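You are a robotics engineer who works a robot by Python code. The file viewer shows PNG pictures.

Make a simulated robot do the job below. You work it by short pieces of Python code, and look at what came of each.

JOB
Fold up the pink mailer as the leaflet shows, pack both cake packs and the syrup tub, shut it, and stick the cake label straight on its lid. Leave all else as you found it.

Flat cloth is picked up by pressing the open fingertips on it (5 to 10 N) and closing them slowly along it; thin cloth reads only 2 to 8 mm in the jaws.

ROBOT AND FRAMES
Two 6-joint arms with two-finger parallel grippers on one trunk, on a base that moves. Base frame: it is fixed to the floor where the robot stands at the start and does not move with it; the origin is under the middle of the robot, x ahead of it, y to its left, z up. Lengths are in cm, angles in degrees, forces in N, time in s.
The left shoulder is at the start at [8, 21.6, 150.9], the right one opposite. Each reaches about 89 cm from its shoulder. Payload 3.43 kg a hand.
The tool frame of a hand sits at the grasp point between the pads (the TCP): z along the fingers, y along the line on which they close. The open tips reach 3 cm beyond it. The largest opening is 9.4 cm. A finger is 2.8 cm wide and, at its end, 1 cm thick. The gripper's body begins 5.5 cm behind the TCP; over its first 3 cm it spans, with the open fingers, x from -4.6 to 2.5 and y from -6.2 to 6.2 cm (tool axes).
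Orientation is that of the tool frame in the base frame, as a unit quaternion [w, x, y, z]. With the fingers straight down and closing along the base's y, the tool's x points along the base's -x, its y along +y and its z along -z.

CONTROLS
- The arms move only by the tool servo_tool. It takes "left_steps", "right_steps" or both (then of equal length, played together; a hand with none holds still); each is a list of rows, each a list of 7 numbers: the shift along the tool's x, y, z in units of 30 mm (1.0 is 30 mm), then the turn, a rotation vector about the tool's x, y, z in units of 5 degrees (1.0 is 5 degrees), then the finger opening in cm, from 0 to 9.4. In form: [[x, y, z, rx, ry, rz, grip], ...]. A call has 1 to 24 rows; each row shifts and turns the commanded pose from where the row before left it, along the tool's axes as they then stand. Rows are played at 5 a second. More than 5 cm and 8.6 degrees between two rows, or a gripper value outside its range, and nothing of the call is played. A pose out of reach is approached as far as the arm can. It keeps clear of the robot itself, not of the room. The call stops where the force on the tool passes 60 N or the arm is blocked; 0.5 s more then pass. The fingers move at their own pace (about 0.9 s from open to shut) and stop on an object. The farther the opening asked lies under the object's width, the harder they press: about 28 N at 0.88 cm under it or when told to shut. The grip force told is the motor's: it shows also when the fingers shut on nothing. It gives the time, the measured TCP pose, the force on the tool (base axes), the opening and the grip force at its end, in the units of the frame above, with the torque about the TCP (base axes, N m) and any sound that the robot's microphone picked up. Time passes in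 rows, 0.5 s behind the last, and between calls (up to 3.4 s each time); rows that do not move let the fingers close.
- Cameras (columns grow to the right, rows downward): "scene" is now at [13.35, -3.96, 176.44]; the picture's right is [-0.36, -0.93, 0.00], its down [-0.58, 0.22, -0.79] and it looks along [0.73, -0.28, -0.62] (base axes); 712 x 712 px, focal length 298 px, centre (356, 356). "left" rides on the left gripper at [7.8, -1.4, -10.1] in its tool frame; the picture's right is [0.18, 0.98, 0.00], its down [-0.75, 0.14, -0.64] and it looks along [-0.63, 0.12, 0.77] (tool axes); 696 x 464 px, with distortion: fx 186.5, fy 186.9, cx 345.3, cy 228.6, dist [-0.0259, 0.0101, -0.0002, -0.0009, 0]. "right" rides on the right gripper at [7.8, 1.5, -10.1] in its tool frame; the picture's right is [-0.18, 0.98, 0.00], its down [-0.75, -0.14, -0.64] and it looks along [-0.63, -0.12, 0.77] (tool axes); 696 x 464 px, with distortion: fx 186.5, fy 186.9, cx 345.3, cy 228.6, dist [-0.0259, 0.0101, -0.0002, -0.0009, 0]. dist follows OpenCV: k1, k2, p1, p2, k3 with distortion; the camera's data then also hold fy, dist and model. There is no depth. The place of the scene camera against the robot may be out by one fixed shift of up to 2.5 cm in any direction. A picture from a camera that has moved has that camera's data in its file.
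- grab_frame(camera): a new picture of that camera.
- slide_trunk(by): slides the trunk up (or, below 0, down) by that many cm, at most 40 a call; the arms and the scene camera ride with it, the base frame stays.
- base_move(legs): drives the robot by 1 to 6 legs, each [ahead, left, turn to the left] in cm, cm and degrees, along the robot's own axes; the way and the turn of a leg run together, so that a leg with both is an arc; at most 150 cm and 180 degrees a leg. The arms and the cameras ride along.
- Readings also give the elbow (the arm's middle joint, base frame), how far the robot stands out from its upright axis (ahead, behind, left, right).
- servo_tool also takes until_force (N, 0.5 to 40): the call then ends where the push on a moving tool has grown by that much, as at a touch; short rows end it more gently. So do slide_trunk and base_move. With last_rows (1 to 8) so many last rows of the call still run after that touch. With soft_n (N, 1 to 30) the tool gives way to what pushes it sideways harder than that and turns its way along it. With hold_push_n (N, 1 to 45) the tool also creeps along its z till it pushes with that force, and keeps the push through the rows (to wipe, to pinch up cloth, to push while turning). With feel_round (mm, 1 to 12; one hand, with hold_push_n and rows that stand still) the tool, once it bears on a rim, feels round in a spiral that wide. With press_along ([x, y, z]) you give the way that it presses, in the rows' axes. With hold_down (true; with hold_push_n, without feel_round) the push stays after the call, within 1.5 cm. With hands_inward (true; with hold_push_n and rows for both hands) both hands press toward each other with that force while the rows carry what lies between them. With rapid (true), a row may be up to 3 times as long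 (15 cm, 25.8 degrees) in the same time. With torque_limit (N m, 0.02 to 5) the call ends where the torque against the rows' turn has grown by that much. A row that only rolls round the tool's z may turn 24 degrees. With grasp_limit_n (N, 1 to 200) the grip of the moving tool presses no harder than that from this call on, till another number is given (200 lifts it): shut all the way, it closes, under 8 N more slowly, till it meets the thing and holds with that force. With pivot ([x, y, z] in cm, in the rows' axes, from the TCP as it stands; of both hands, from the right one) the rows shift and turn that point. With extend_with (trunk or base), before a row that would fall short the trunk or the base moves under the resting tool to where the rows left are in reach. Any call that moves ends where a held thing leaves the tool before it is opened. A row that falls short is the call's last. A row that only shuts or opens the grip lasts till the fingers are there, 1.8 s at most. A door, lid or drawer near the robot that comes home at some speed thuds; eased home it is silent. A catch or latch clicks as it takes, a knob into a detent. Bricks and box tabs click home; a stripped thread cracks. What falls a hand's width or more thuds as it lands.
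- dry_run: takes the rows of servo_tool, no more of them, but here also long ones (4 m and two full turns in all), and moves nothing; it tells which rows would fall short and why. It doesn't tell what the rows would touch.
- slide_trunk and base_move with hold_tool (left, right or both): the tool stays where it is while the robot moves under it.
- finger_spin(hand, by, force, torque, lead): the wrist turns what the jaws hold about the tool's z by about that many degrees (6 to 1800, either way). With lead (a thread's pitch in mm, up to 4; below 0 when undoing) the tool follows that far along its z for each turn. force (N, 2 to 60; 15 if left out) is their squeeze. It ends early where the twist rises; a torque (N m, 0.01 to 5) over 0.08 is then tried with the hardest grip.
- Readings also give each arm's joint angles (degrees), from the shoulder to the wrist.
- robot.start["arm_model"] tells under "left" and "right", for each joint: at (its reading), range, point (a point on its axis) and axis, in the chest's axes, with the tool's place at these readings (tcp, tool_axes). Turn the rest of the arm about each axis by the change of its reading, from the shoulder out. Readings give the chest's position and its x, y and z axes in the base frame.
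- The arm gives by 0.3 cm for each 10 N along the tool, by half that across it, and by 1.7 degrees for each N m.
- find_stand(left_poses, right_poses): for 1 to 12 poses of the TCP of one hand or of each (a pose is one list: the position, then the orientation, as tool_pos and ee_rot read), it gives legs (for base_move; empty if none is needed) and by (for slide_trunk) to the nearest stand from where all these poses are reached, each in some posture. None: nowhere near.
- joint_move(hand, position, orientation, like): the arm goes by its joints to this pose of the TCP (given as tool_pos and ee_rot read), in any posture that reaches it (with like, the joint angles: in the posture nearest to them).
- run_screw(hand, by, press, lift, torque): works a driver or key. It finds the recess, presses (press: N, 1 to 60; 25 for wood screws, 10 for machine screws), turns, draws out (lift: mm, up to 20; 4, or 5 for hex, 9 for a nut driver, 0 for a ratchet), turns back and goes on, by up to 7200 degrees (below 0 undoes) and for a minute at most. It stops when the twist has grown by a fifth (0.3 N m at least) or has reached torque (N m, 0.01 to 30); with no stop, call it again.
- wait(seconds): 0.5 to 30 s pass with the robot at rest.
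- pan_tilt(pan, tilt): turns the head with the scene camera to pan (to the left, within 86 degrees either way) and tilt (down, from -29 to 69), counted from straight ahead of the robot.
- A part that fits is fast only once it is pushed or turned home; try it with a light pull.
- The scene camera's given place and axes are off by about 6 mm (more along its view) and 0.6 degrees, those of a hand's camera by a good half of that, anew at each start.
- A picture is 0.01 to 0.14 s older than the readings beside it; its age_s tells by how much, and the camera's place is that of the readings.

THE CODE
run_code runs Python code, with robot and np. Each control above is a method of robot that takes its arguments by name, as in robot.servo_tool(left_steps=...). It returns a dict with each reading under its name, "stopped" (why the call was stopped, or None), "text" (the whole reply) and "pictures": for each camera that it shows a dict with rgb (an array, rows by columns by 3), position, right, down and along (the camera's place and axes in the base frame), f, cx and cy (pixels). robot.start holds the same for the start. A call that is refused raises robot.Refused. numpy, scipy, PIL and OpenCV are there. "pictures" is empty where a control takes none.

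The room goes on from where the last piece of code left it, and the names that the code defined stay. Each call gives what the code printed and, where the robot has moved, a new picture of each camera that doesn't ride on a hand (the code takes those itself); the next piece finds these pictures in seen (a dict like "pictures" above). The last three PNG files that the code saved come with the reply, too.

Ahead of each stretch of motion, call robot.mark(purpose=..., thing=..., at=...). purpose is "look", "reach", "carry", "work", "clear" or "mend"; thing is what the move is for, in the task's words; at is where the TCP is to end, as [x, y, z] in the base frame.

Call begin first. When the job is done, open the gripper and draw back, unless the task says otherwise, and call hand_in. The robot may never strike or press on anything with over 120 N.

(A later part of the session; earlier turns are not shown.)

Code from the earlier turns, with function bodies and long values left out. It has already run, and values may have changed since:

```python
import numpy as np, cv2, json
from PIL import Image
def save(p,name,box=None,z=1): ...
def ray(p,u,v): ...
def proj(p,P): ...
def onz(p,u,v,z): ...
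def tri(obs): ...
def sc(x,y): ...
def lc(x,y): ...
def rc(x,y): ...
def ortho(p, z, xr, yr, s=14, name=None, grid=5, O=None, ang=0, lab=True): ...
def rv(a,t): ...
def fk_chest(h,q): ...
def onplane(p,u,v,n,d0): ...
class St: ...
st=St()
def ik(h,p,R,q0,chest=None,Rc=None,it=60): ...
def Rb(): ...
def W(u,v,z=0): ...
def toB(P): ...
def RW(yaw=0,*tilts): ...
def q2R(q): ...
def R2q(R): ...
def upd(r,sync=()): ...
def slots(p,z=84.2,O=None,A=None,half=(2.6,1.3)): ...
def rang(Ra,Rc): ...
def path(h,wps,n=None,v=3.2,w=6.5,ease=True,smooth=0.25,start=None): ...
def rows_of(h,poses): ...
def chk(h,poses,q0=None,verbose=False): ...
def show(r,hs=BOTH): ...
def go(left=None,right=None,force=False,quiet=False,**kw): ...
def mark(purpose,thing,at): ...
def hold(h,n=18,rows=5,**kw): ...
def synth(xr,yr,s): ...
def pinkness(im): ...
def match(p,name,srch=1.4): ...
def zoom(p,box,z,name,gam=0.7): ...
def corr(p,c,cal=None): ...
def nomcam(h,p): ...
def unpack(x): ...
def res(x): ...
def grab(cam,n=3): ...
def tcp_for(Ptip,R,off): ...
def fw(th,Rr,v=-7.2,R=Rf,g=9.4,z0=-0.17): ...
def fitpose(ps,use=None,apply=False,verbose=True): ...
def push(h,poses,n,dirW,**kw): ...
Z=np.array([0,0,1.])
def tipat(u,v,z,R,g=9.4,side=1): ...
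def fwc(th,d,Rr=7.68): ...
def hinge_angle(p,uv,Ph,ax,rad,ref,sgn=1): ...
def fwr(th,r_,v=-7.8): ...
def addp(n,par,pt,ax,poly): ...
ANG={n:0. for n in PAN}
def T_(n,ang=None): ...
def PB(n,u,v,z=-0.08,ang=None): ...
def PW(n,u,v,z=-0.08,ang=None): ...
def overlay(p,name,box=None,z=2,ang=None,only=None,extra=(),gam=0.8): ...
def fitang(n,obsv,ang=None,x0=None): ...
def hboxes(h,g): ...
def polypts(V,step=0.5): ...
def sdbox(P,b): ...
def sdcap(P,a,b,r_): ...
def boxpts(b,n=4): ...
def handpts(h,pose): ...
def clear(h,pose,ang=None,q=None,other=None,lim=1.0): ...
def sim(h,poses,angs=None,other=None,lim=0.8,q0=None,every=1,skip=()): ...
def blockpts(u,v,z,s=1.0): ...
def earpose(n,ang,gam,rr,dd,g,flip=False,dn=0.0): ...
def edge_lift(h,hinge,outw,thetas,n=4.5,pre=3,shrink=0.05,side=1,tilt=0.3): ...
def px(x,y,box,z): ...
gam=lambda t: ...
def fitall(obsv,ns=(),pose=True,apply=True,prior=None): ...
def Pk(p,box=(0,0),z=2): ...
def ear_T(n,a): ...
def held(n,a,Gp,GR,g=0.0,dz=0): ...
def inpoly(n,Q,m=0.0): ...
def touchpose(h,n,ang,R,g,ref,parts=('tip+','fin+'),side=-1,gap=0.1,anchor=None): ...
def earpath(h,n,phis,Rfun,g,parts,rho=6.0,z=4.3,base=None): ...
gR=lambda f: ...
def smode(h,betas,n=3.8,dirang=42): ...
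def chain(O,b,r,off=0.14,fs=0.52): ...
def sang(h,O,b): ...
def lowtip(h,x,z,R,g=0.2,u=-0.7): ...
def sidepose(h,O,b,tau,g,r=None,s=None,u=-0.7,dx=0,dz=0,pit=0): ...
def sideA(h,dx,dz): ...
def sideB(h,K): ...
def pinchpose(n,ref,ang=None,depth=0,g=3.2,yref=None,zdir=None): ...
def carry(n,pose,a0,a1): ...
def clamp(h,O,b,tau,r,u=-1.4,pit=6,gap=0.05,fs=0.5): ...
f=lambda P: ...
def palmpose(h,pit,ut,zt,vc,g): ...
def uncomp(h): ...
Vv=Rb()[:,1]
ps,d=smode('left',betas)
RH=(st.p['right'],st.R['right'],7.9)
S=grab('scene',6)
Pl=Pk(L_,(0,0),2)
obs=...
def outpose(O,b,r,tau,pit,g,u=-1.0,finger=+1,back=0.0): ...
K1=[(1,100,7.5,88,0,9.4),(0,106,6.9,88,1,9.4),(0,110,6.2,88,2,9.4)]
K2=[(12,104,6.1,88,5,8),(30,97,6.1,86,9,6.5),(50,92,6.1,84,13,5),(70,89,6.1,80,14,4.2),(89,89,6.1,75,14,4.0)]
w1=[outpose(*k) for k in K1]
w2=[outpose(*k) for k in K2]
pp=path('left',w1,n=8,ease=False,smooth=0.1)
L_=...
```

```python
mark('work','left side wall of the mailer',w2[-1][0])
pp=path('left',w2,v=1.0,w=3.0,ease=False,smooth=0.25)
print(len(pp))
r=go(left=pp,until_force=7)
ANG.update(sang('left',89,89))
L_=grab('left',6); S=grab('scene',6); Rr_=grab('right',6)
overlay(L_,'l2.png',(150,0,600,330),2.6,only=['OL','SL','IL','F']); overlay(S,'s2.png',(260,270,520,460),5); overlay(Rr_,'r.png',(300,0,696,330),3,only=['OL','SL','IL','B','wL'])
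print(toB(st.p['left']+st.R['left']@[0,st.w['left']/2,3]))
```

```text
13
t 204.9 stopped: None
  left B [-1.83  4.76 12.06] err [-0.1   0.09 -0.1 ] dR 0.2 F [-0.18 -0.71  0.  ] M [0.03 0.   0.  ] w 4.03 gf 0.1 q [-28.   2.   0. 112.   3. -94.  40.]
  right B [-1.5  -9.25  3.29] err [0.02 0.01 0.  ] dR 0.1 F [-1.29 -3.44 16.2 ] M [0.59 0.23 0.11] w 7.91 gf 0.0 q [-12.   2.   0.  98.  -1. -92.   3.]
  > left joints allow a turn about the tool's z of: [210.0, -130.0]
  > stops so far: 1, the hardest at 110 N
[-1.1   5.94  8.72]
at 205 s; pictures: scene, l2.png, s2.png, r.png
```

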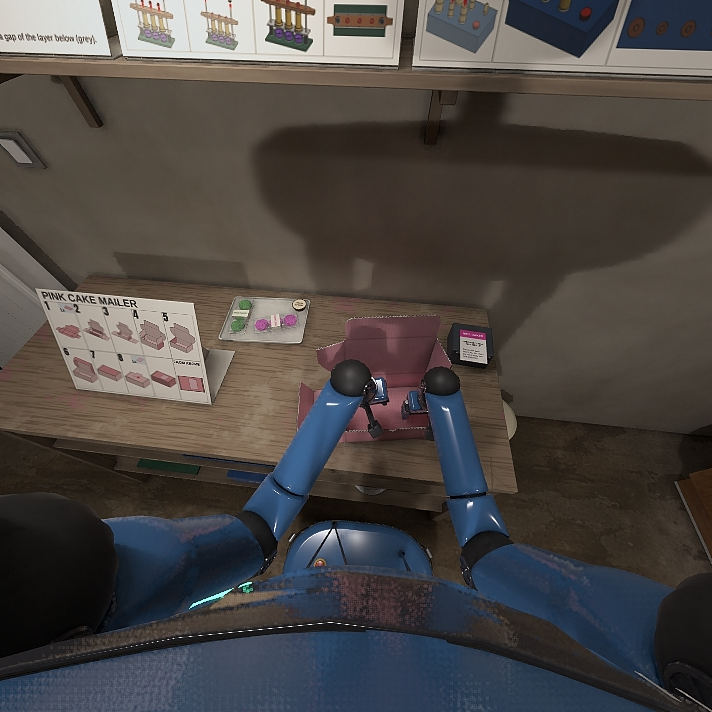

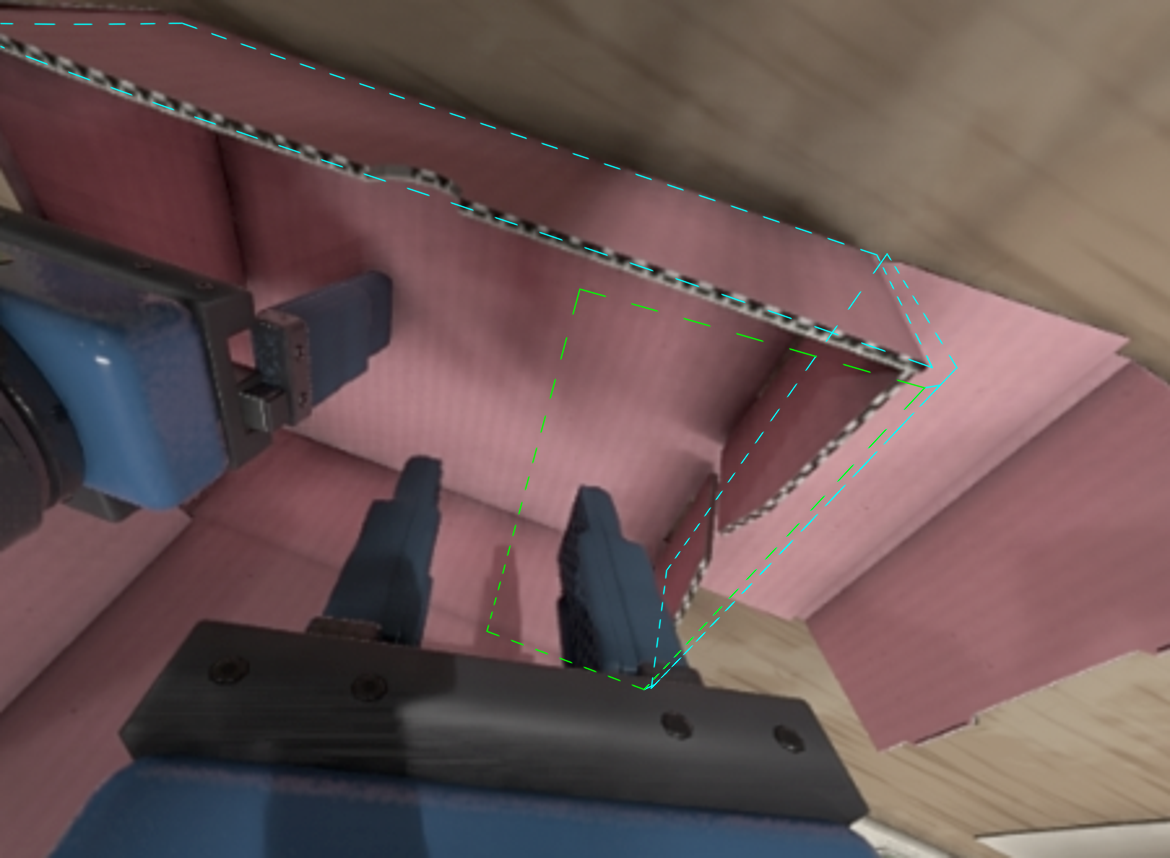

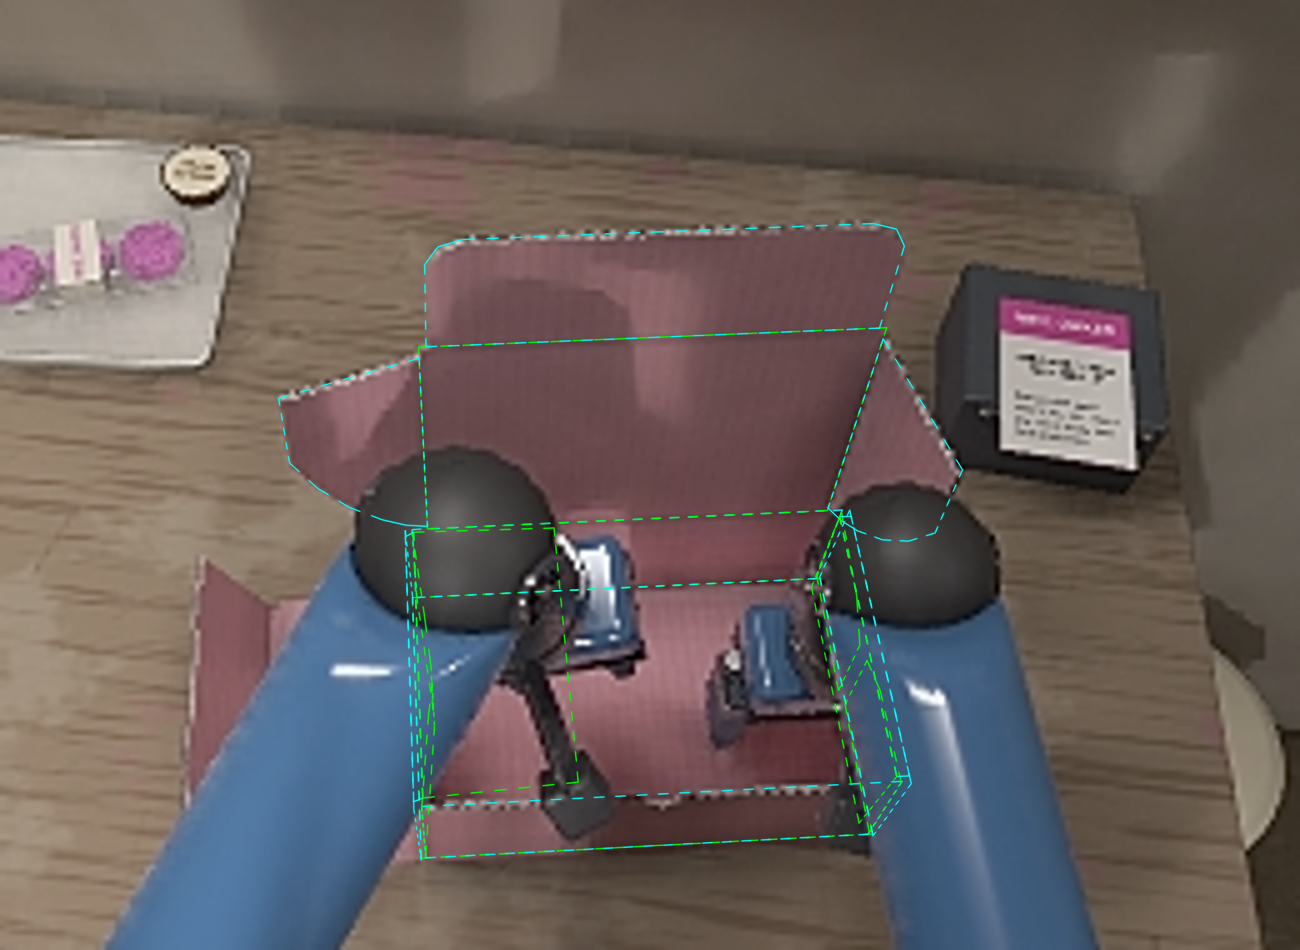

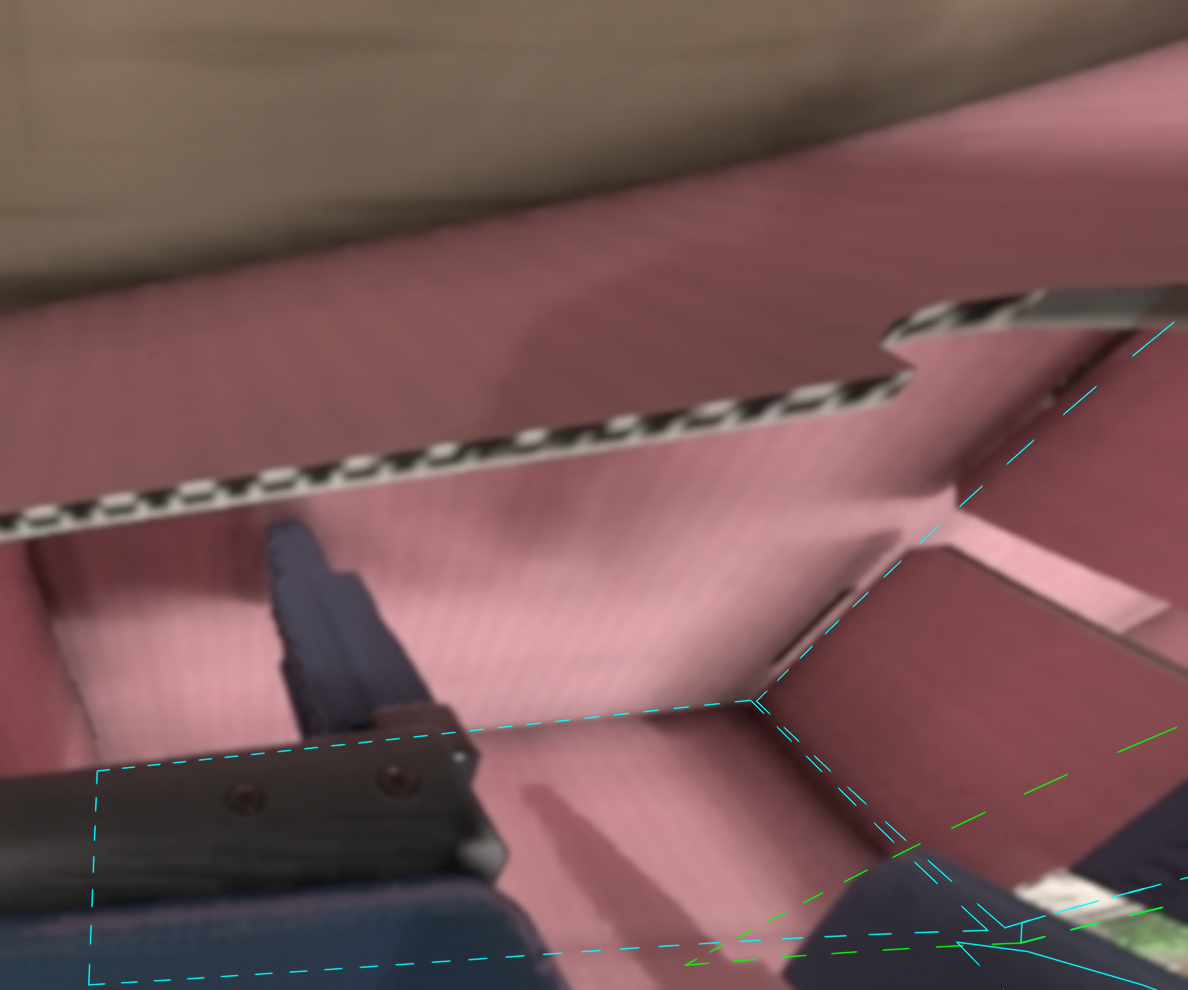

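```python
Pl=Pk(L_,(150,0),2.6); P=Pk(S,(260,270),5)
ANG.update({'OL':5,'SL':24,'IL':23})
obs=[Pl(1130,341,'OL',(-7.95,20.05)),Pl(792,620,'OL',(7.95,20.05)),Pl(878,751,'IL',(7.25,28.4)),Pl(1060,682,'IL',((-7.25,28.4),(7.25,28.4))),P(203,560,'IL',(7.25,28.4)),Pl(806,620,'IL',(7.55,20.7))]
fitall(obs,['OL','SL','IL'],pose=False,prior={'SL':5})
print(PB('IL',0,28.4),PB('IL',0,20.7),PB('OL',0,20.05))
overlay(L_,'l2.png',(300,0,696,330),3,only=['OL','SL','IL','F'])
```

```text
pose [0. 0. 0.] {'OL': -1.5, 'SL': 23.0, 'IL': 47.9} res [-1.5 -0.6 -0.7 -1.5  0.5 -1.1 -0.1  0.9  1.1  0.5  1.  -0.8  0.5 -1.1
  1.1 -0.3]
[ 0.   23.36  7.16] [ 0.   20.65 -0.05] [ 0.   20.05 -0.29]
at 205 s; pictures: l2.png
```

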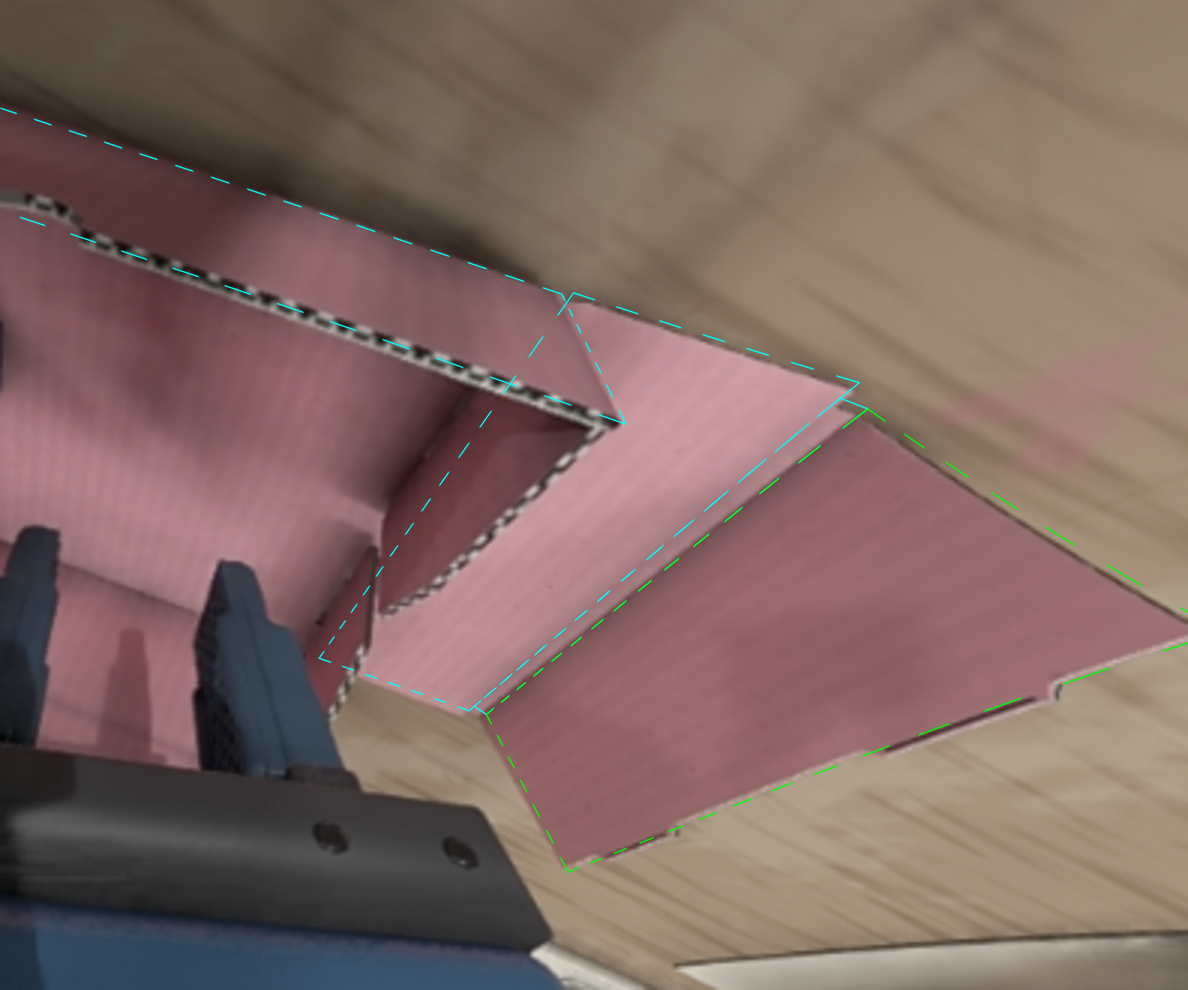

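```python
ANG.update({'OL':0,'SL':26,'IL':44.5})
print(PB('IL',0,28.4))
def inpinch(O,b,r=3.8,pit=16,u=-1.0,g=3.0,fs=0.37):
    c,ph=chain(O,b,r,off=0,fs=fs); R=RW(0,('u',-(90-ph)))@rv([0,1,0],-pit)
    return (W(u,c[0],c[1])-R@[0,0,3.],R,g)
def sang2(O,b,fs=0.37): return {'OL':O,'SL':b*fs,'IL':b*(1-fs)}
gp=inpinch(0,70.5,g=3.2); ax_=gp[1][:,2]
upd(st.r,('left',))
ap=path('left',[(W(-1.8,11,13.0),RW(0,('u',-16))@rv([0,1,0],-15),3.2),(gp[0]-ax_*5.2+Z*0.3-Vv*3,gp[1],3.2),(gp[0]-ax_*4.4,gp[1],3.2),gp],v=3.0)
print(len(ap)); q=sim('left',ap,other=RH,lim=0.8)
KP=[(0,70.5),(15,61),(30,52),(45,43),(60,34),(75,25),(88,17)]
lp=[inpinch(O,b,g=0) for O,b in KP]
sim('left',lp,[sang2(*k) for k in KP],other=RH,q0=q,lim=0.8,skip=('/IL',))
```

```text
[ 0.   23.2   7.46]
10
0 [-1.8  5.5 12.2] q [-27   1 113   4 -94  39] dq1  {}
1 [-1.8  7.8 12.5] q [-24  -1 116   5 -95  36] dq3  {}
2 [-1.8 10.8 12.9] q [-20  -4 119   7 -95  32] dq4  {}
3 [-2.2 13.8 12.6] q [-14  -7 122   9 -94  27] dq5  {}
4 [-2.6 16.8 12.2] q [ -8  -9 123  12 -94  22] dq5  {}
5 [-3.  19.8 11.8] q [ -2 -12 125  15 -93  16] dq6  {}
6 [-3.2 22.7 11.1] q [  5 -13 124  18 -93  10] dq6  {'tip+/IL': -0.07}
7 [-2.7 23.8  9.3] q [  7 -13 121  18 -91   7] dq3  {}
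8 [-2.  23.1  7.2] q [  6 -13 117  18 -87   7] dq4  {}
9 [-1.8 22.9  6.5] q [  5 -12 115  18 -85   7] dq1  {}
0 [-1.8 22.9  6.5] q [  5 -12 115  18 -85   7] dq0  {}
1 [-1.8 21.9  8.8] q [ -1 -11 119  11 -90  13] dq7  {}
2 [-1.8 20.4 10.9] q [ -8  -9 122   3 -96  18] dq7  {}
3 [-1.8 18.3 12.7] q [ -15   -6  122   -5 -101   22] dq7  {}
4 [-1.8 15.9 14. ] q [ -23   -2  121  -12 -107   26] dq7  {}
5 [-1.8 13.2 14.7] q [ -29    3  117  -19 -111   28] dq6  {}
6 [-1.8 10.7 14.8] q [ -34    6  112  -24 -114   30] dq5  {}
at 205 s; pictures: none, as the robot has not moved
```

```python
gp=inpinch(0,70.5,g=3.4,pit=18); ax_=gp[1][:,2]
ap=path('left',[(W(-1.8,11,13.0),RW(0,('u',-16))@rv([0,1,0],-16),3.4),(gp[0]-ax_*6.6-Vv*2.0,gp[1],3.4),(gp[0]-ax_*4.8,gp[1],3.4),gp],v=2.8)
ok=all(not clear('left',p_,None,None,RH,0.6) for p_ in ap); print(len(ap),ok)
if ok:
    mark('mend','left side wall of the mailer',gp[0])
    r=go(left=ap)
    L_=grab('left',6); overlay(L_,'l2.png',(200,40,500,300),4,only=['OL','SL','IL','F'])
else: sim('left',ap,other=RH)
```

```text
11 True
t 207.4 stopped: None
  left B [-1.75 22.85  6.39] err [ 0.18 -0.01 -0.09] dR 0.5 F [-0.3  -0.11  0.4 ] M [0.02 0.02 0.02] w 3.48 gf 0.1 q [  5. -13.   0. 116.  18. -83.   7.]
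  right B [-1.5  -9.25  3.29] err [0.02 0.01 0.  ] dR 0.1 F [-2.01 -2.87 15.8 ] M [0.63 0.17 0.1 ] w 7.9 gf 0.0 q [-12.   2.   0.  98.  -1. -92.   3.]
  > left joints allow a turn about the tool's z of: [180.0, -160.0]
  > stops so far: 1, the hardest at 110 N
at 207 s; pictures: scene, l2.png
```

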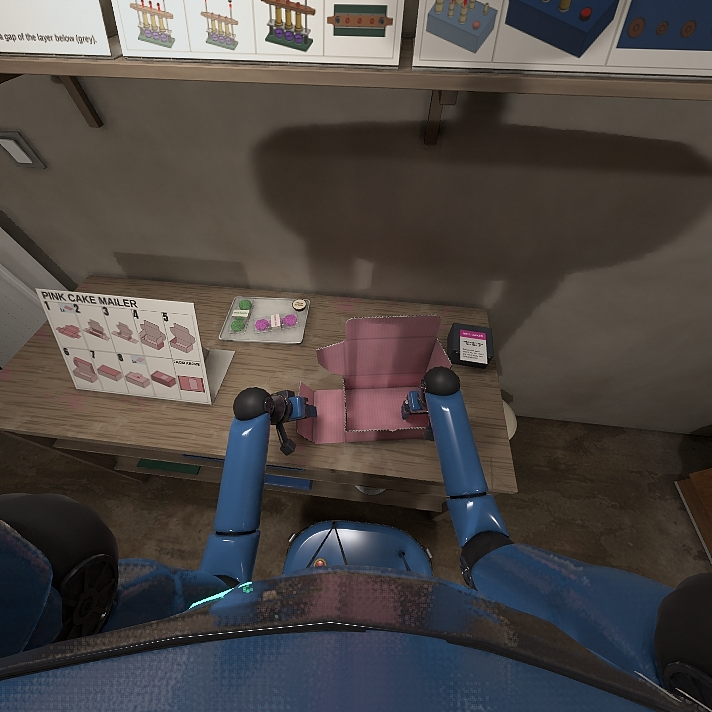

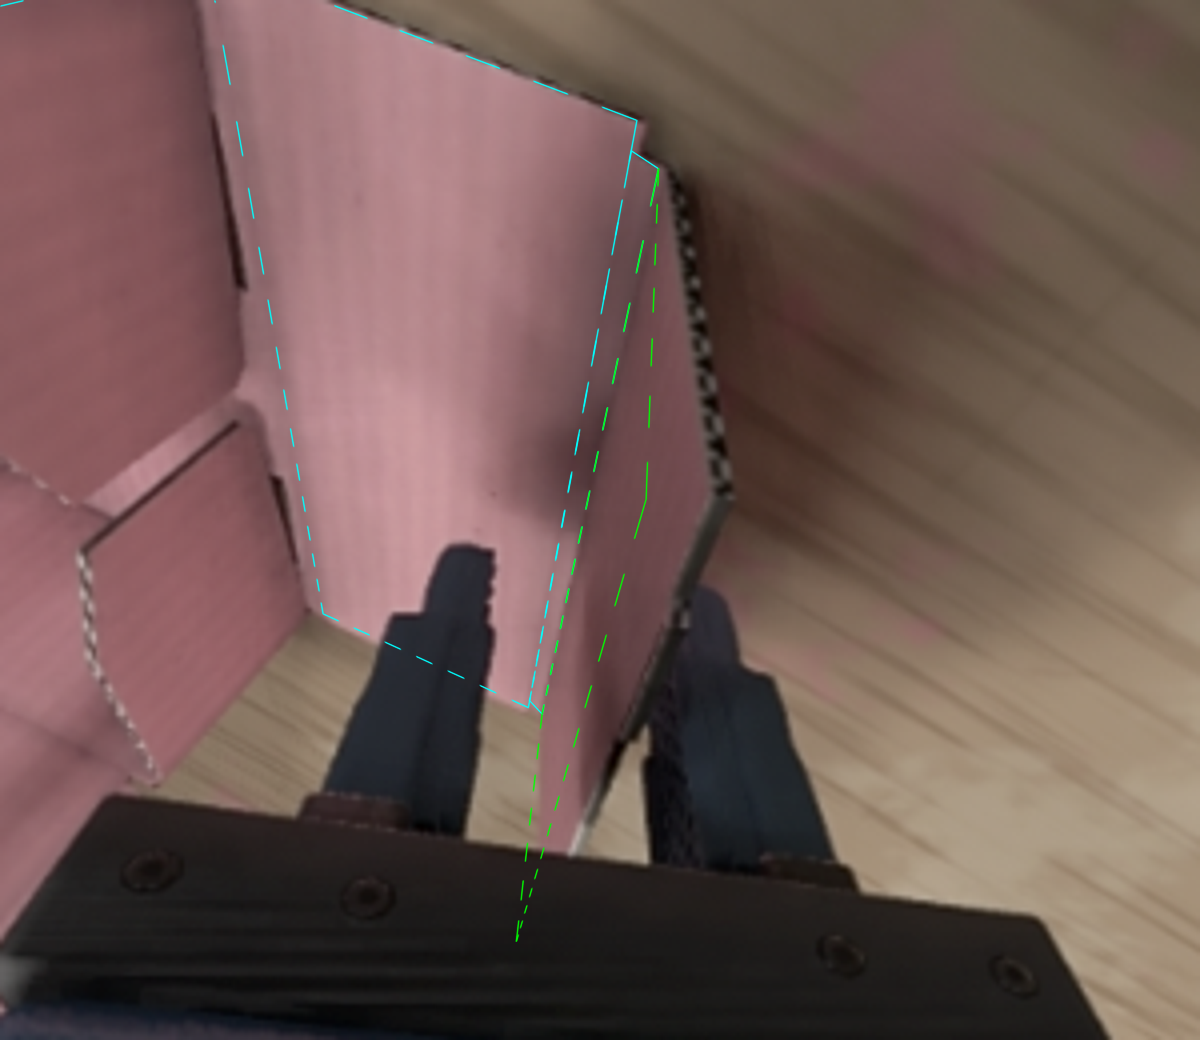

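```python
KP=[(10,64),(20,58),(30,52),(40,46),(50,40),(60,34),(70,28),(79,23),(86,19)]
lp=[inpinch(O,b,g=0,pit=18,r=3.8+0.012*i) for i,(O,b) in enumerate(KP)]
print(chk('left',lp))
mark('work','left side wall of the mailer',lp[-1][0])
g0=(st.cp['left'],st.cR['left'],0.0)
r=go(left=[(g0[0],g0[1],1.5),g0,g0],quiet=True); print(st.w,st.f['left']@Rb(),st.f['right']@Rb())
r=go(left=lp,until_force=10)
L_=grab('left',6); S=grab('scene',6); ANG.update(sang2(86,19))
overlay(L_,'l2.png',(150,0,600,330),2.6,only=['OL','SL','IL','F']); overlay(S,'s2.png',(260,270,520,460),5)
```

```text
([], array([ -34.68,    5.2 ,    0.  ,  112.85,  -24.96, -112.46,   29.82]), np.float64(5.300424774844943))
{'left': 0.66, 'right': 7.9} [0.47 1.02 1.  ] [-0.6  -3.22 16.3 ]
t 215.4 stopped: None
  left B [-1.78 10.77 14.94] err [ 0.14 -0.24  0.07] dR 0.2 F [-1.35  1.56 -3.7 ] M [ 0.09 -0.08 -0.02] w 0.66 gf 28.4 q [ -35.    6.    0.  112.  -25. -113.   30.]
  right B [-1.5  -9.22  3.29] err [0.03 0.04 0.  ] dR 0.1 F [-1.53 -2.15 16.9 ] M [0.64 0.2  0.04] w 7.91 gf 0.1 q [-12.   2.   0.  98.  -1. -92.   3.]
  > left joints allow a turn about the tool's z of: [200.0, -140.0]
  > stops so far: 1, the hardest at 110 N
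at 215 s; pictures: scene, l2.png, s2.png
```

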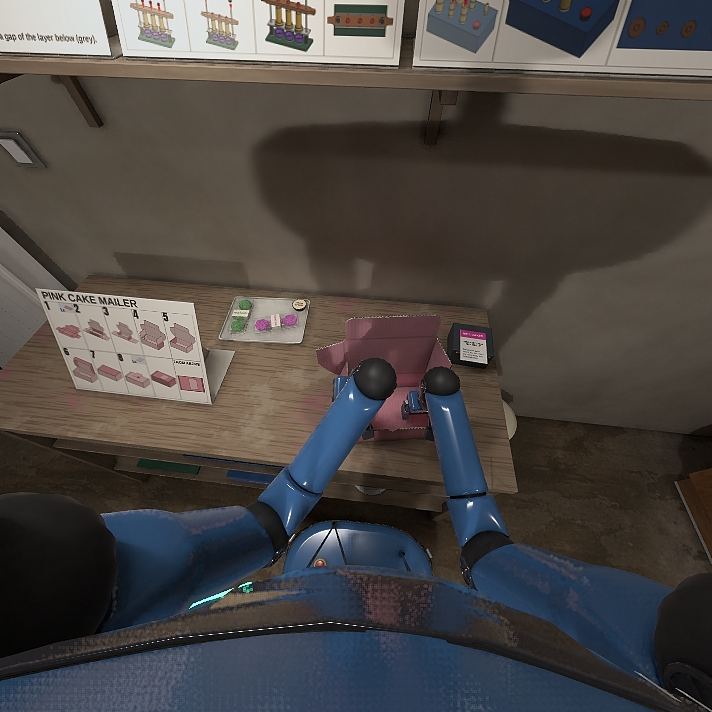

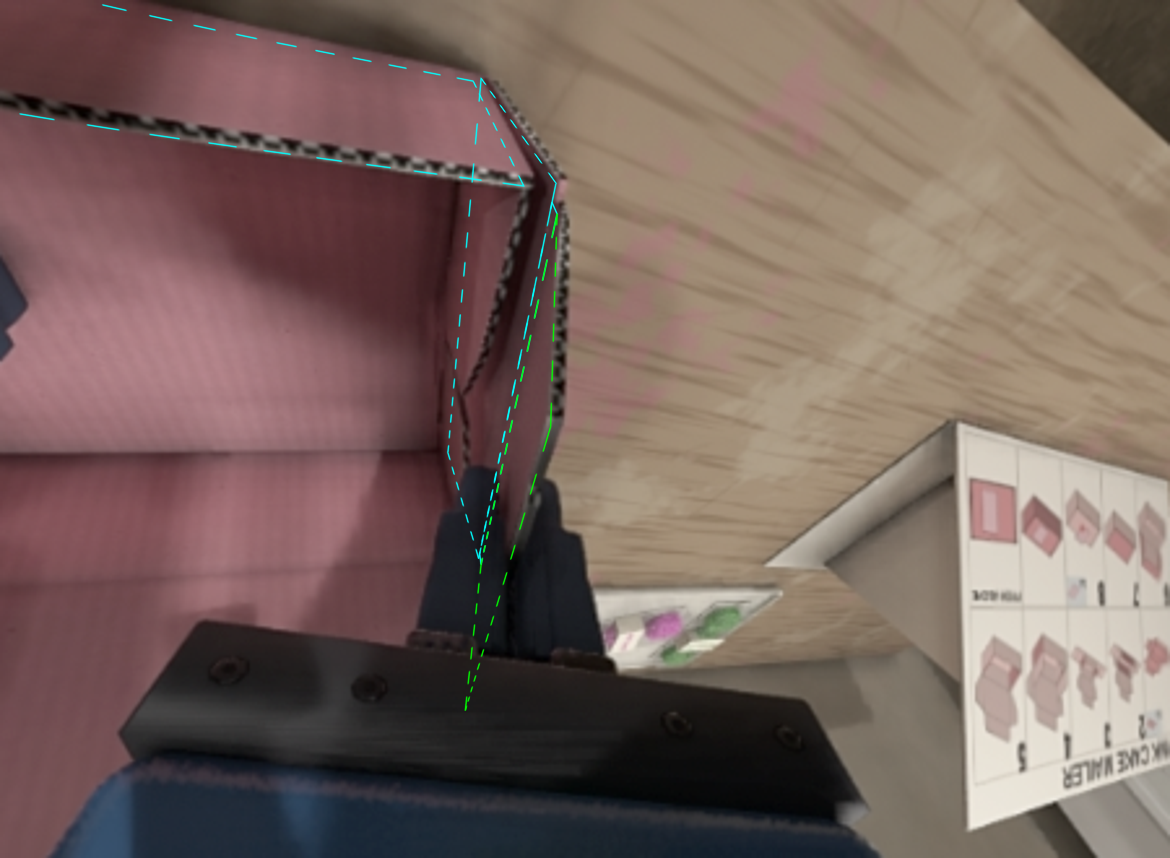

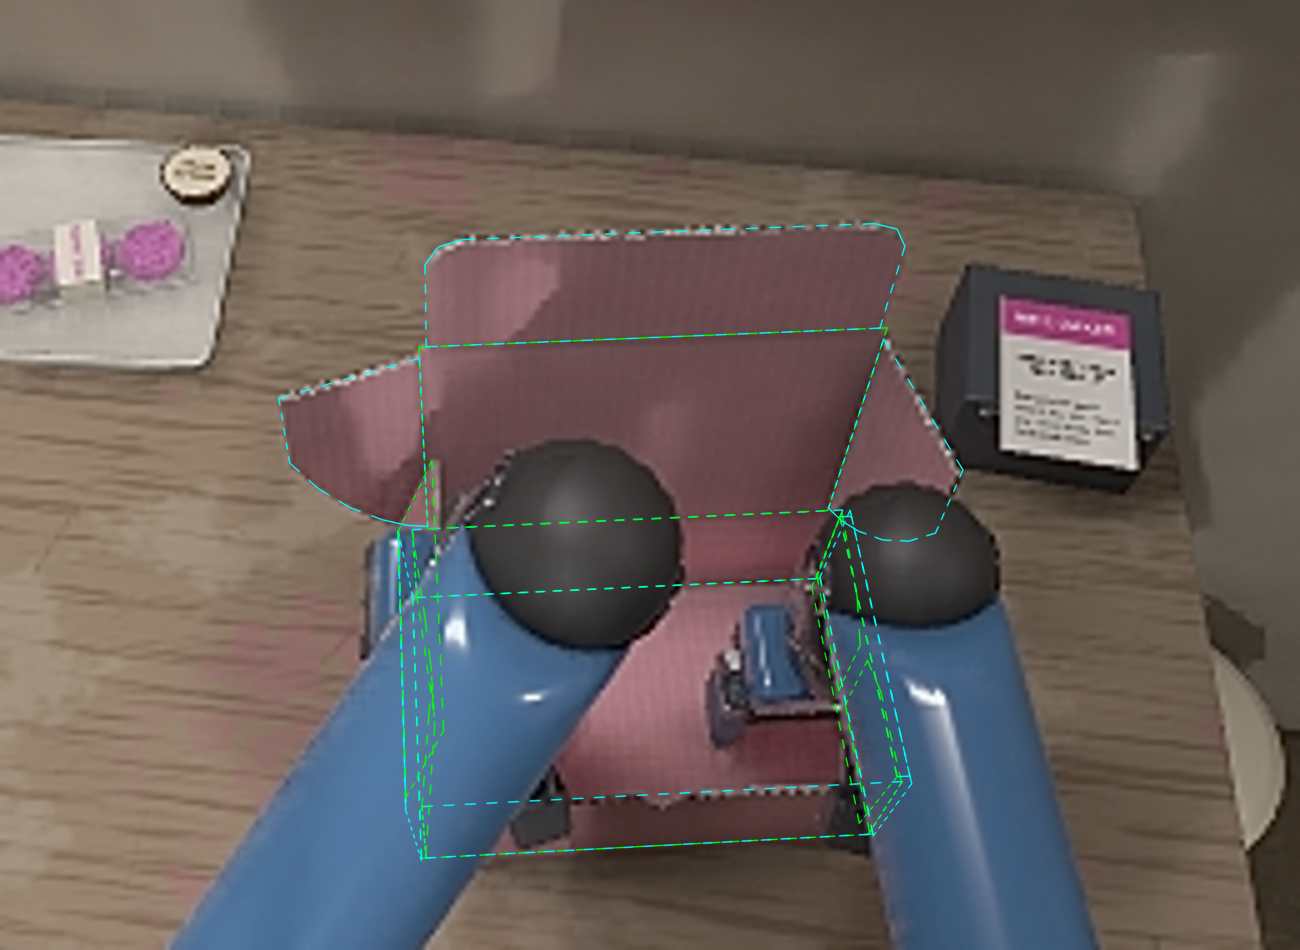

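```python
KB2=[(80,24),(71,32),(62,40),(55,46),(51,49)]
lp=[inpinch(O,b,g=0,pit=18,r=3.85) for O,b in KB2]
e=lp[-1]; ax_=e[1][:,2]
lp+=[(e[0],e[1],3.0),(e[0],e[1],4.6),(e[0]-ax_*1.2,e[1],4.6),(e[0]-ax_*3.2,e[1]@rv([0,1,0],-2),4.6),(e[0]-ax_*4.9,e[1]@rv([0,1,0],-4),4.6)]
print(chk('left',lp))
mark('clear','left side wall of the mailer',lp[-1][0])
r=go(left=lp)
L_=grab('left',6); S=grab('scene',6); ANG.update(sang2(51,49))
overlay(L_,'l2.png',(150,0,600,330),2.6,only=['OL','SL','IL','F']); overlay(S,'s2.png',(260,270,520,460),5)
```

```text
([], array([ -29.94,   -2.12,    0.  ,  126.91,  -22.58, -111.26,   25.53]), np.float64(3.4802308967039863))
t 218.4 stopped: None
  left B [-3.41 15.39 17.93] err [ 0.03 -0.03  0.15] dR 0.3 F [ 0.79  0.33 -0.6 ] M [ 0.02  0.   -0.03] w 4.59 gf 0.1 q [ -30.   -2.    0.  127.  -22. -111.   25.]
  right B [-1.55 -9.18  3.35] err [-0.02  0.08  0.06] dR 0.1 F [-0.85 -1.63 16.9 ] M [0.65 0.22 0.08] w 7.92 gf 0.1 q [-12.   2.   0.  98.  -1. -92.   3.]
  > left joints allow a turn about the tool's z of: [190.0, -140.0]
  > stops so far: 1, the hardest at 110 N
at 218 s; pictures: scene, l2.png, s2.png
```

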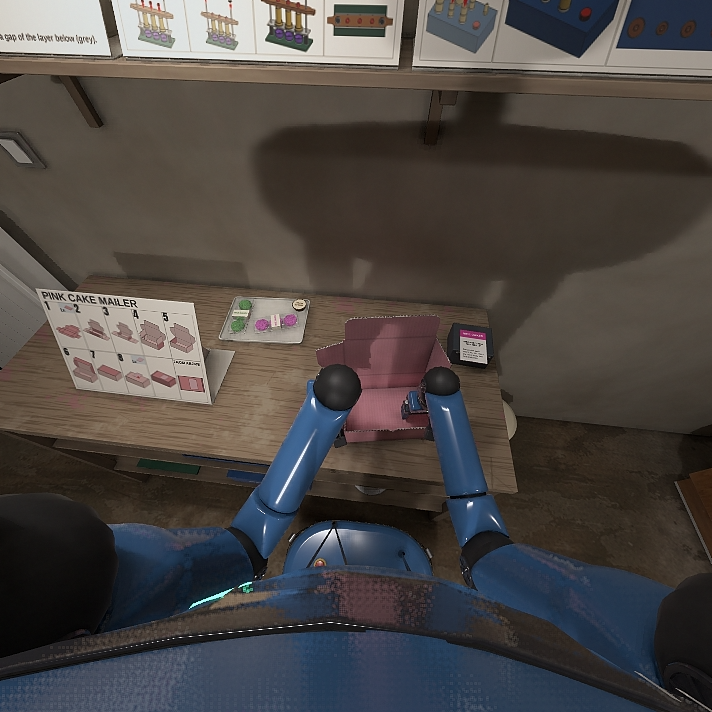

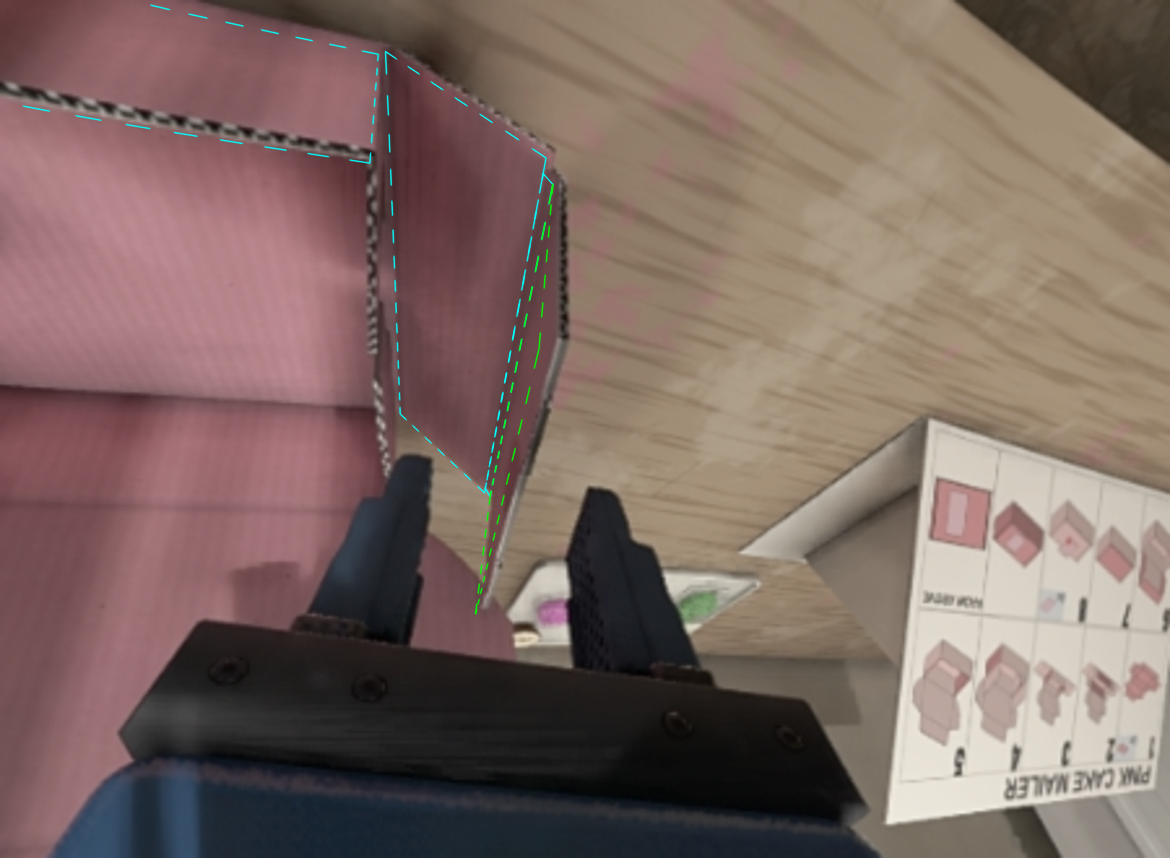

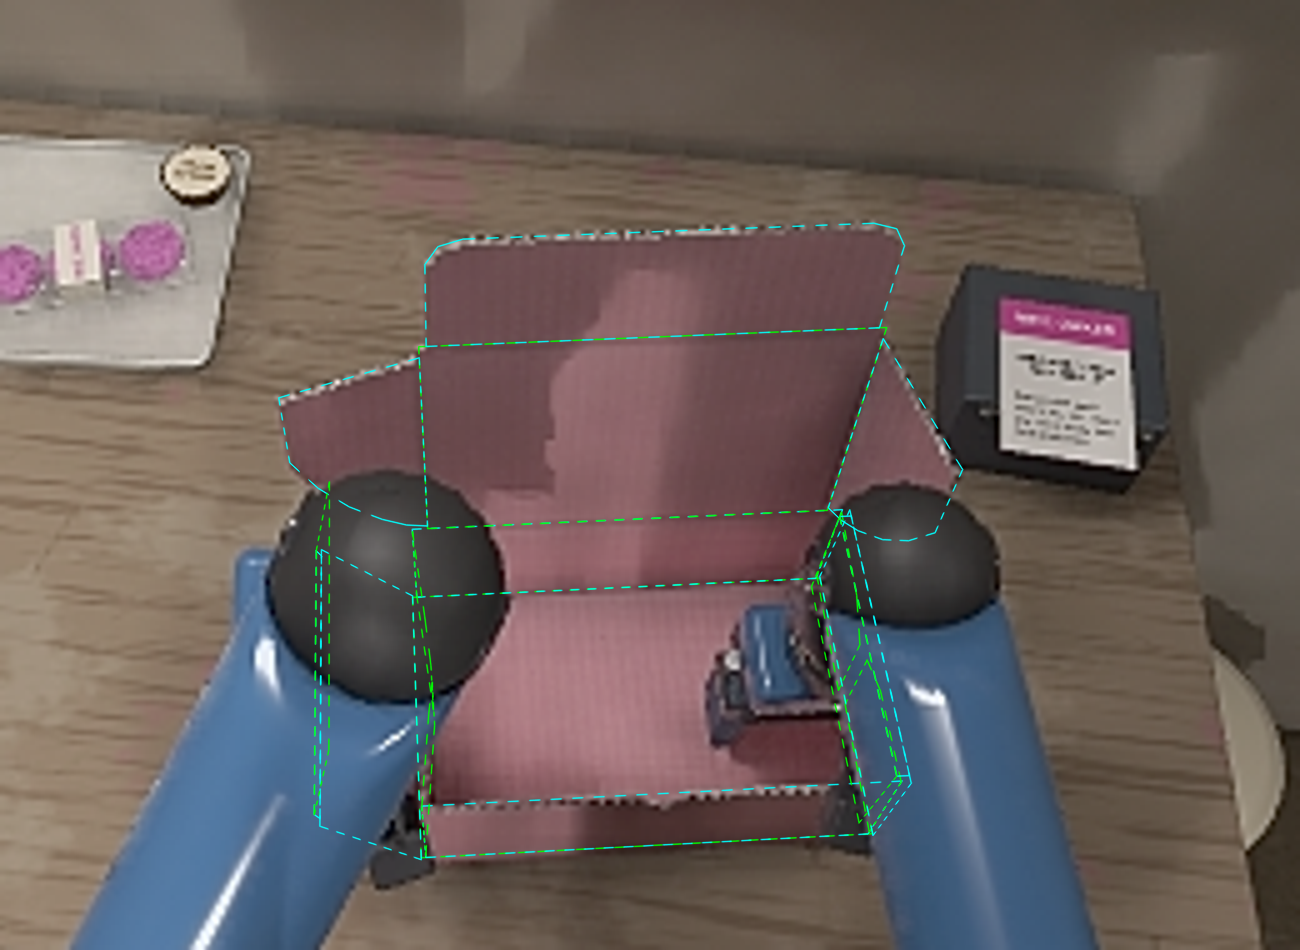

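```python
ANG.update(sang2(49.5,47))
def lowset(pose,m):  # shift so the tip's nearest corner, not its middle, touches
    return (pose[0]+m*1.3*abs(pose[1][:,0]@m),pose[1],pose[2])
def nrm(ph): return Vv*np.sin(np.radians(ph))-Z*np.cos(np.radians(ph))
KE=[(49.5,47,50,7.0,6.2,12),(56,57,46,8.0,6.1,11),(62,72,44,8.0,6.0,10)]
wE=[lowset(sidepose('left',O,b,t,g,r=r,pit=pt_,u=-0.8),nrm(O+b)) for O,b,t,g,r,pt_ in KE]
KC=[(68,86,44,6.0,-0.8,9),(75,93,48,6.0,-0.8,9),(82,95,54,6.0,-0.8,9),(87.5,99,62,6.0,-0.8,10),(89,116,74,6.0,-0.7,12),(89.5,136,85,6.0,-0.5,15),(90,152,89,5.9,-0.3,19),(90,168,90,5.7,0,23)]
wC=[clamp('left',O,b,t,r,u,pt_,gap=0.1) for O,b,t,r,u,pt_ in KC]
wC=[(p+Z*0.25*(1 if k[1]<140 else 0),R,g) for (p,R,g),k in zip(wC,KC)]
print([round(x[2],2) for x in wC])
upd(st.r,('left',))
pre=(wE[0][0]+Vv*1.5+Z*0.3,wE[0][1],7.0)
ap=path('left',[(W(-3.2,20.8,17.6),RW(0,('u',-8))@rv([0,1,0],-18),5.0),pre],v=2.6)
print(len(ap)); q=sim('left',ap,other=RH,lim=0.8)
an=[sang2(k[0],k[1],0.45) for k in KE+KC]
sim('left',wE+wC,an,other=RH,q0=q,lim=0.6)
im=np.full((700,1200,3),255,np.uint8)
for i,(ps_,a) in enumerate(zip(wE+wC,an)):
    ox=(i%4)*300; oy=(i//4)*230; f=lambda P:(int(ox+(P[1]-1)*11),int(oy+215-P[2]*11))
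    pts=[PB('base',0,2),PB('OL',0,12.25,ang=a),PB('OL',0,20.05,ang=a),PB('IL',0,20.7,ang=a),PB('IL',0,28.4,ang=a)]
    for x,y in zip(pts,pts[1:]): cv2.line(im,f(x),f(y),(200,0,100),2)
    cv2.line(im,f((0,11.6,0)),f((0,11.6,7.5)),(0,150,0),1)
    for k,b in hboxes('left',ps_[2]).items():
        if k[:3] in('tip','fin','bod'):
            Q=[toB(ps_[0]+ps_[1]@[0,y,z]) for y,z in((b[1][0],b[2][0]),(b[1][1],b[2][0]),(b[1][1],b[2][1]),(b[1][0],b[2][1]))]
            cv2.polylines(im,[np.array([f(x) for x in Q])],True,(0,0,200),1)
Image.fromarray(im).save('plan.png')
```

```text
[7.3, 7.45, 7.54, 7.41, 6.46, 5.14, 3.89, 2.38]
10
0 [-3.4 15.9 17.9] q [ -28   -3  128  -20 -111   25] dq2  {}
1 [-3.3 17.3 17.8] q [ -23   -4  130  -14 -109   24] dq6  {}
2 [-3.2 19.1 17.6] q [ -15   -6  132   -5 -107   22] dq8  {'tip-/IL': 0.35}
3 [-3.1 20.4 17.2] q [  -8   -8  133    3 -105   19] dq8  {'tip-/IL': 0.24}
4 [-2.8 21.4 16.4] q [  -1   -9  131   12 -103   16] dq8  {'tip-/IL': 0.3}
5 [-2.5 22.1 15.4] q [   5   -9  129   20 -101   13] dq8  {'tip-/IL': 0.61}
6 [-2.1 22.7 14.4] q [  10   -9  125   28 -100   10] dq7  {'tip-/IL': 0.75}
7 [-1.8 23.3 13.4] q [ 15  -9 121  35 -99   7] dq7  {}
8 [-1.5 23.8 12.6] q [ 18  -8 117  40 -99   4] dq5  {}
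9 [-1.4 23.9 12.4] q [ 19  -8 116  42 -99   3] dq1  {}
0 [-1.4 22.4 12.1] q [ 17  -8 116  41 -97   5] dq2  {'tip-/IL': 0.19}
1 [-1.4 20.2 11.5] q [ 14  -8 113  44 -94   6] dq3  {'tip-/IL': 0.2}
2 [-1.3 17.1 10.9] q [ 10  -8 111  45 -90   8] dq4  {'tip-/IL': 0.04}
3 [-1.3 14.3 10.2] q [  4  -8 109  44 -87  11] dq5  {'tip+/OL': 0.14, 'tip-/IL': 0.1}
4 [-1.3 12.8  9.4] q [  0  -7 109  39 -85  15] dq5  {'tip+/OL': -0.0, 'tip-/IL': 0.14}
5 [-1.3 11.7  9. ] q [ -5  -6 110  32 -85  19] dq7  {'tip+/OL': 0.16, 'tip-/IL': 0.17}
6 [-1.3 10.8  8.7] q [-11  -5 111  22 -86  25] dq9  {'tip+/OL': 0.14, 'tip-/IL': 0.17}
7 [-1.3 10.3  7.8] q [-19  -3 110   8 -89  30] dq13  {'tip+/OL': 0.14, 'tip-/IL': 0.13}
8 [-1.3 10.2  6.7] q [-25  -2 107  -4 -90  34] dq12  {'tip+/OL': 0.16, 'fin+/OL': 0.38, 'fin+/SL': 0.5, 'tip-/IL': 0.09}
9 [-1.3 10.7  5.5] q [-28  -3 106 -10 -87  36] dq6  {'tip+/OL': 0.28, 'fin+/OL': 0.32, 'fin+/SL': 0.37, 'tip-/IL': -0.07}
10 [-1.2 11.5  5. ] q [-29  -5 106 -14 -83  37] dq4  {'tip+/OL': 0.33, 'fin+/OL': 0.33, 'fin+/SL': 0.33, 'tip-/IL': -0.05, 'fin-/IL': 0.53}
at 218 s; pictures: plan.png
```

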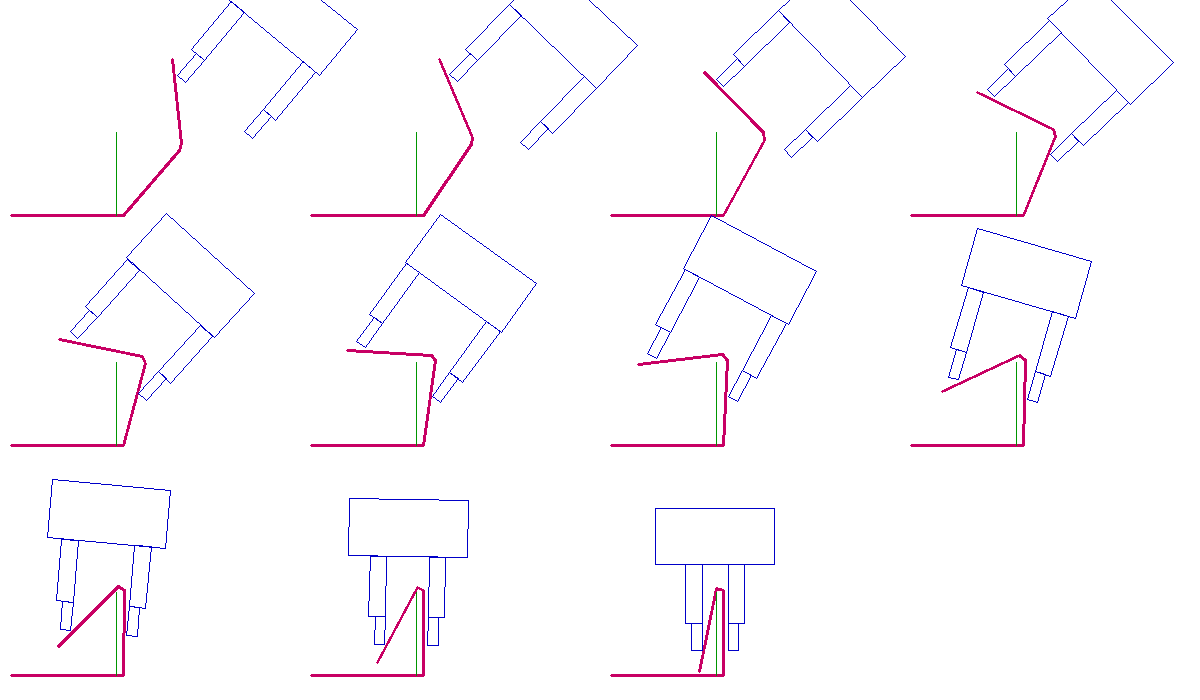

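```python
KE=[(49.5,47,50,7.45,6.2,12),(56,57,46,7.45,6.1,11),(62,72,44,7.45,6.0,10)]
wE=[lowset(sidepose('left',O,b,t,g,r=r,pit=pt_,u=-0.8),nrm(O+b)) for O,b,t,g,r,pt_ in KE]
pre=(wE[0][0]+Vv*1.4+Z*0.3,wE[0][1],7.45)
ap=path('left',[(W(-3.3,21.8,18.3),RW(0,('u',-6))@rv([0,1,0],-19),5.0),pre],v=2.8,w=7.2)
ok=all(not clear('left',p_,None,None,RH,0.5) for p_ in ap); print(len(ap),ok,chk('left',ap))
if ok:
    mark('reach','left side wall of the mailer',pre[0])
    r=go(left=ap)
    w1=wE+[(p,R,7.45) for p,R,g in wC[:4]]
    mark('work','left side wall of the mailer',w1[-1][0])
    pp=path('left',w1,v=1.0,w=3.0,ease=False,smooth=0.2); print(len(pp))
    r=go(left=pp,until_force=8)
    L_=grab('left',6); S=grab('scene',6); ANG.update(sang2(87.5,99,0.45))
    overlay(L_,'l2.png',(150,0,600,330),2.6,only=['OL','SL','IL','F']); overlay(S,'s2.png',(260,270,520,460),5)
```

```text
9 True ([], array([ 19.6 ,  -7.96,   0.  , 115.77,  41.66, -98.81,   3.21]), np.float64(10.14641213888589))
t 221.2 stopped: None
  left B [-1.41 24.04 12.08] err [ 0.02  0.04 -0.14] dR 0.3 F [-0.89 -0.23  0.3 ] M [ 0.   -0.03  0.  ] w 7.47 gf 0.1 q [ 20.  -8.   0. 116.  42. -98.   3.]
  right B [-1.55 -9.18  3.35] err [-0.02  0.08  0.06] dR 0.1 F [-1.22 -2.54 15.8 ] M [0.57 0.2  0.08] w 7.92 gf 0.0 q [-12.   2.   0.  98.  -1. -92.   3.]
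  > left joints allow a turn about the tool's z of: [170.0, -170.0]
  > stops so far: 1, the hardest at 110 N
17
t 227.9 stopped: None
  left B [-1.   10.7   8.63] err [ 0.32 -0.1  -0.1 ] dR 0.3 F [ 0.01 -0.3   0.8 ] M [-0.06  0.02  0.03] w 7.51 gf 0.8 q [-11.  -5.   0. 111.  22. -86.  24.]
  right B [-1.55 -9.18  3.35] err [-0.02  0.08  0.06] dR 0.1 F [-1.34 -2.04 14.8 ] M [0.64 0.23 0.11] w 7.92 gf 0.0 q [-12.   2.   0.  98.  -1. -92.   3.]
  > left joints allow a turn about the tool's z of: [190.0, -140.0]
  > stops so far: 1, the hardest at 110 N
at 228 s; pictures: scene, l2.png, s2.png
```

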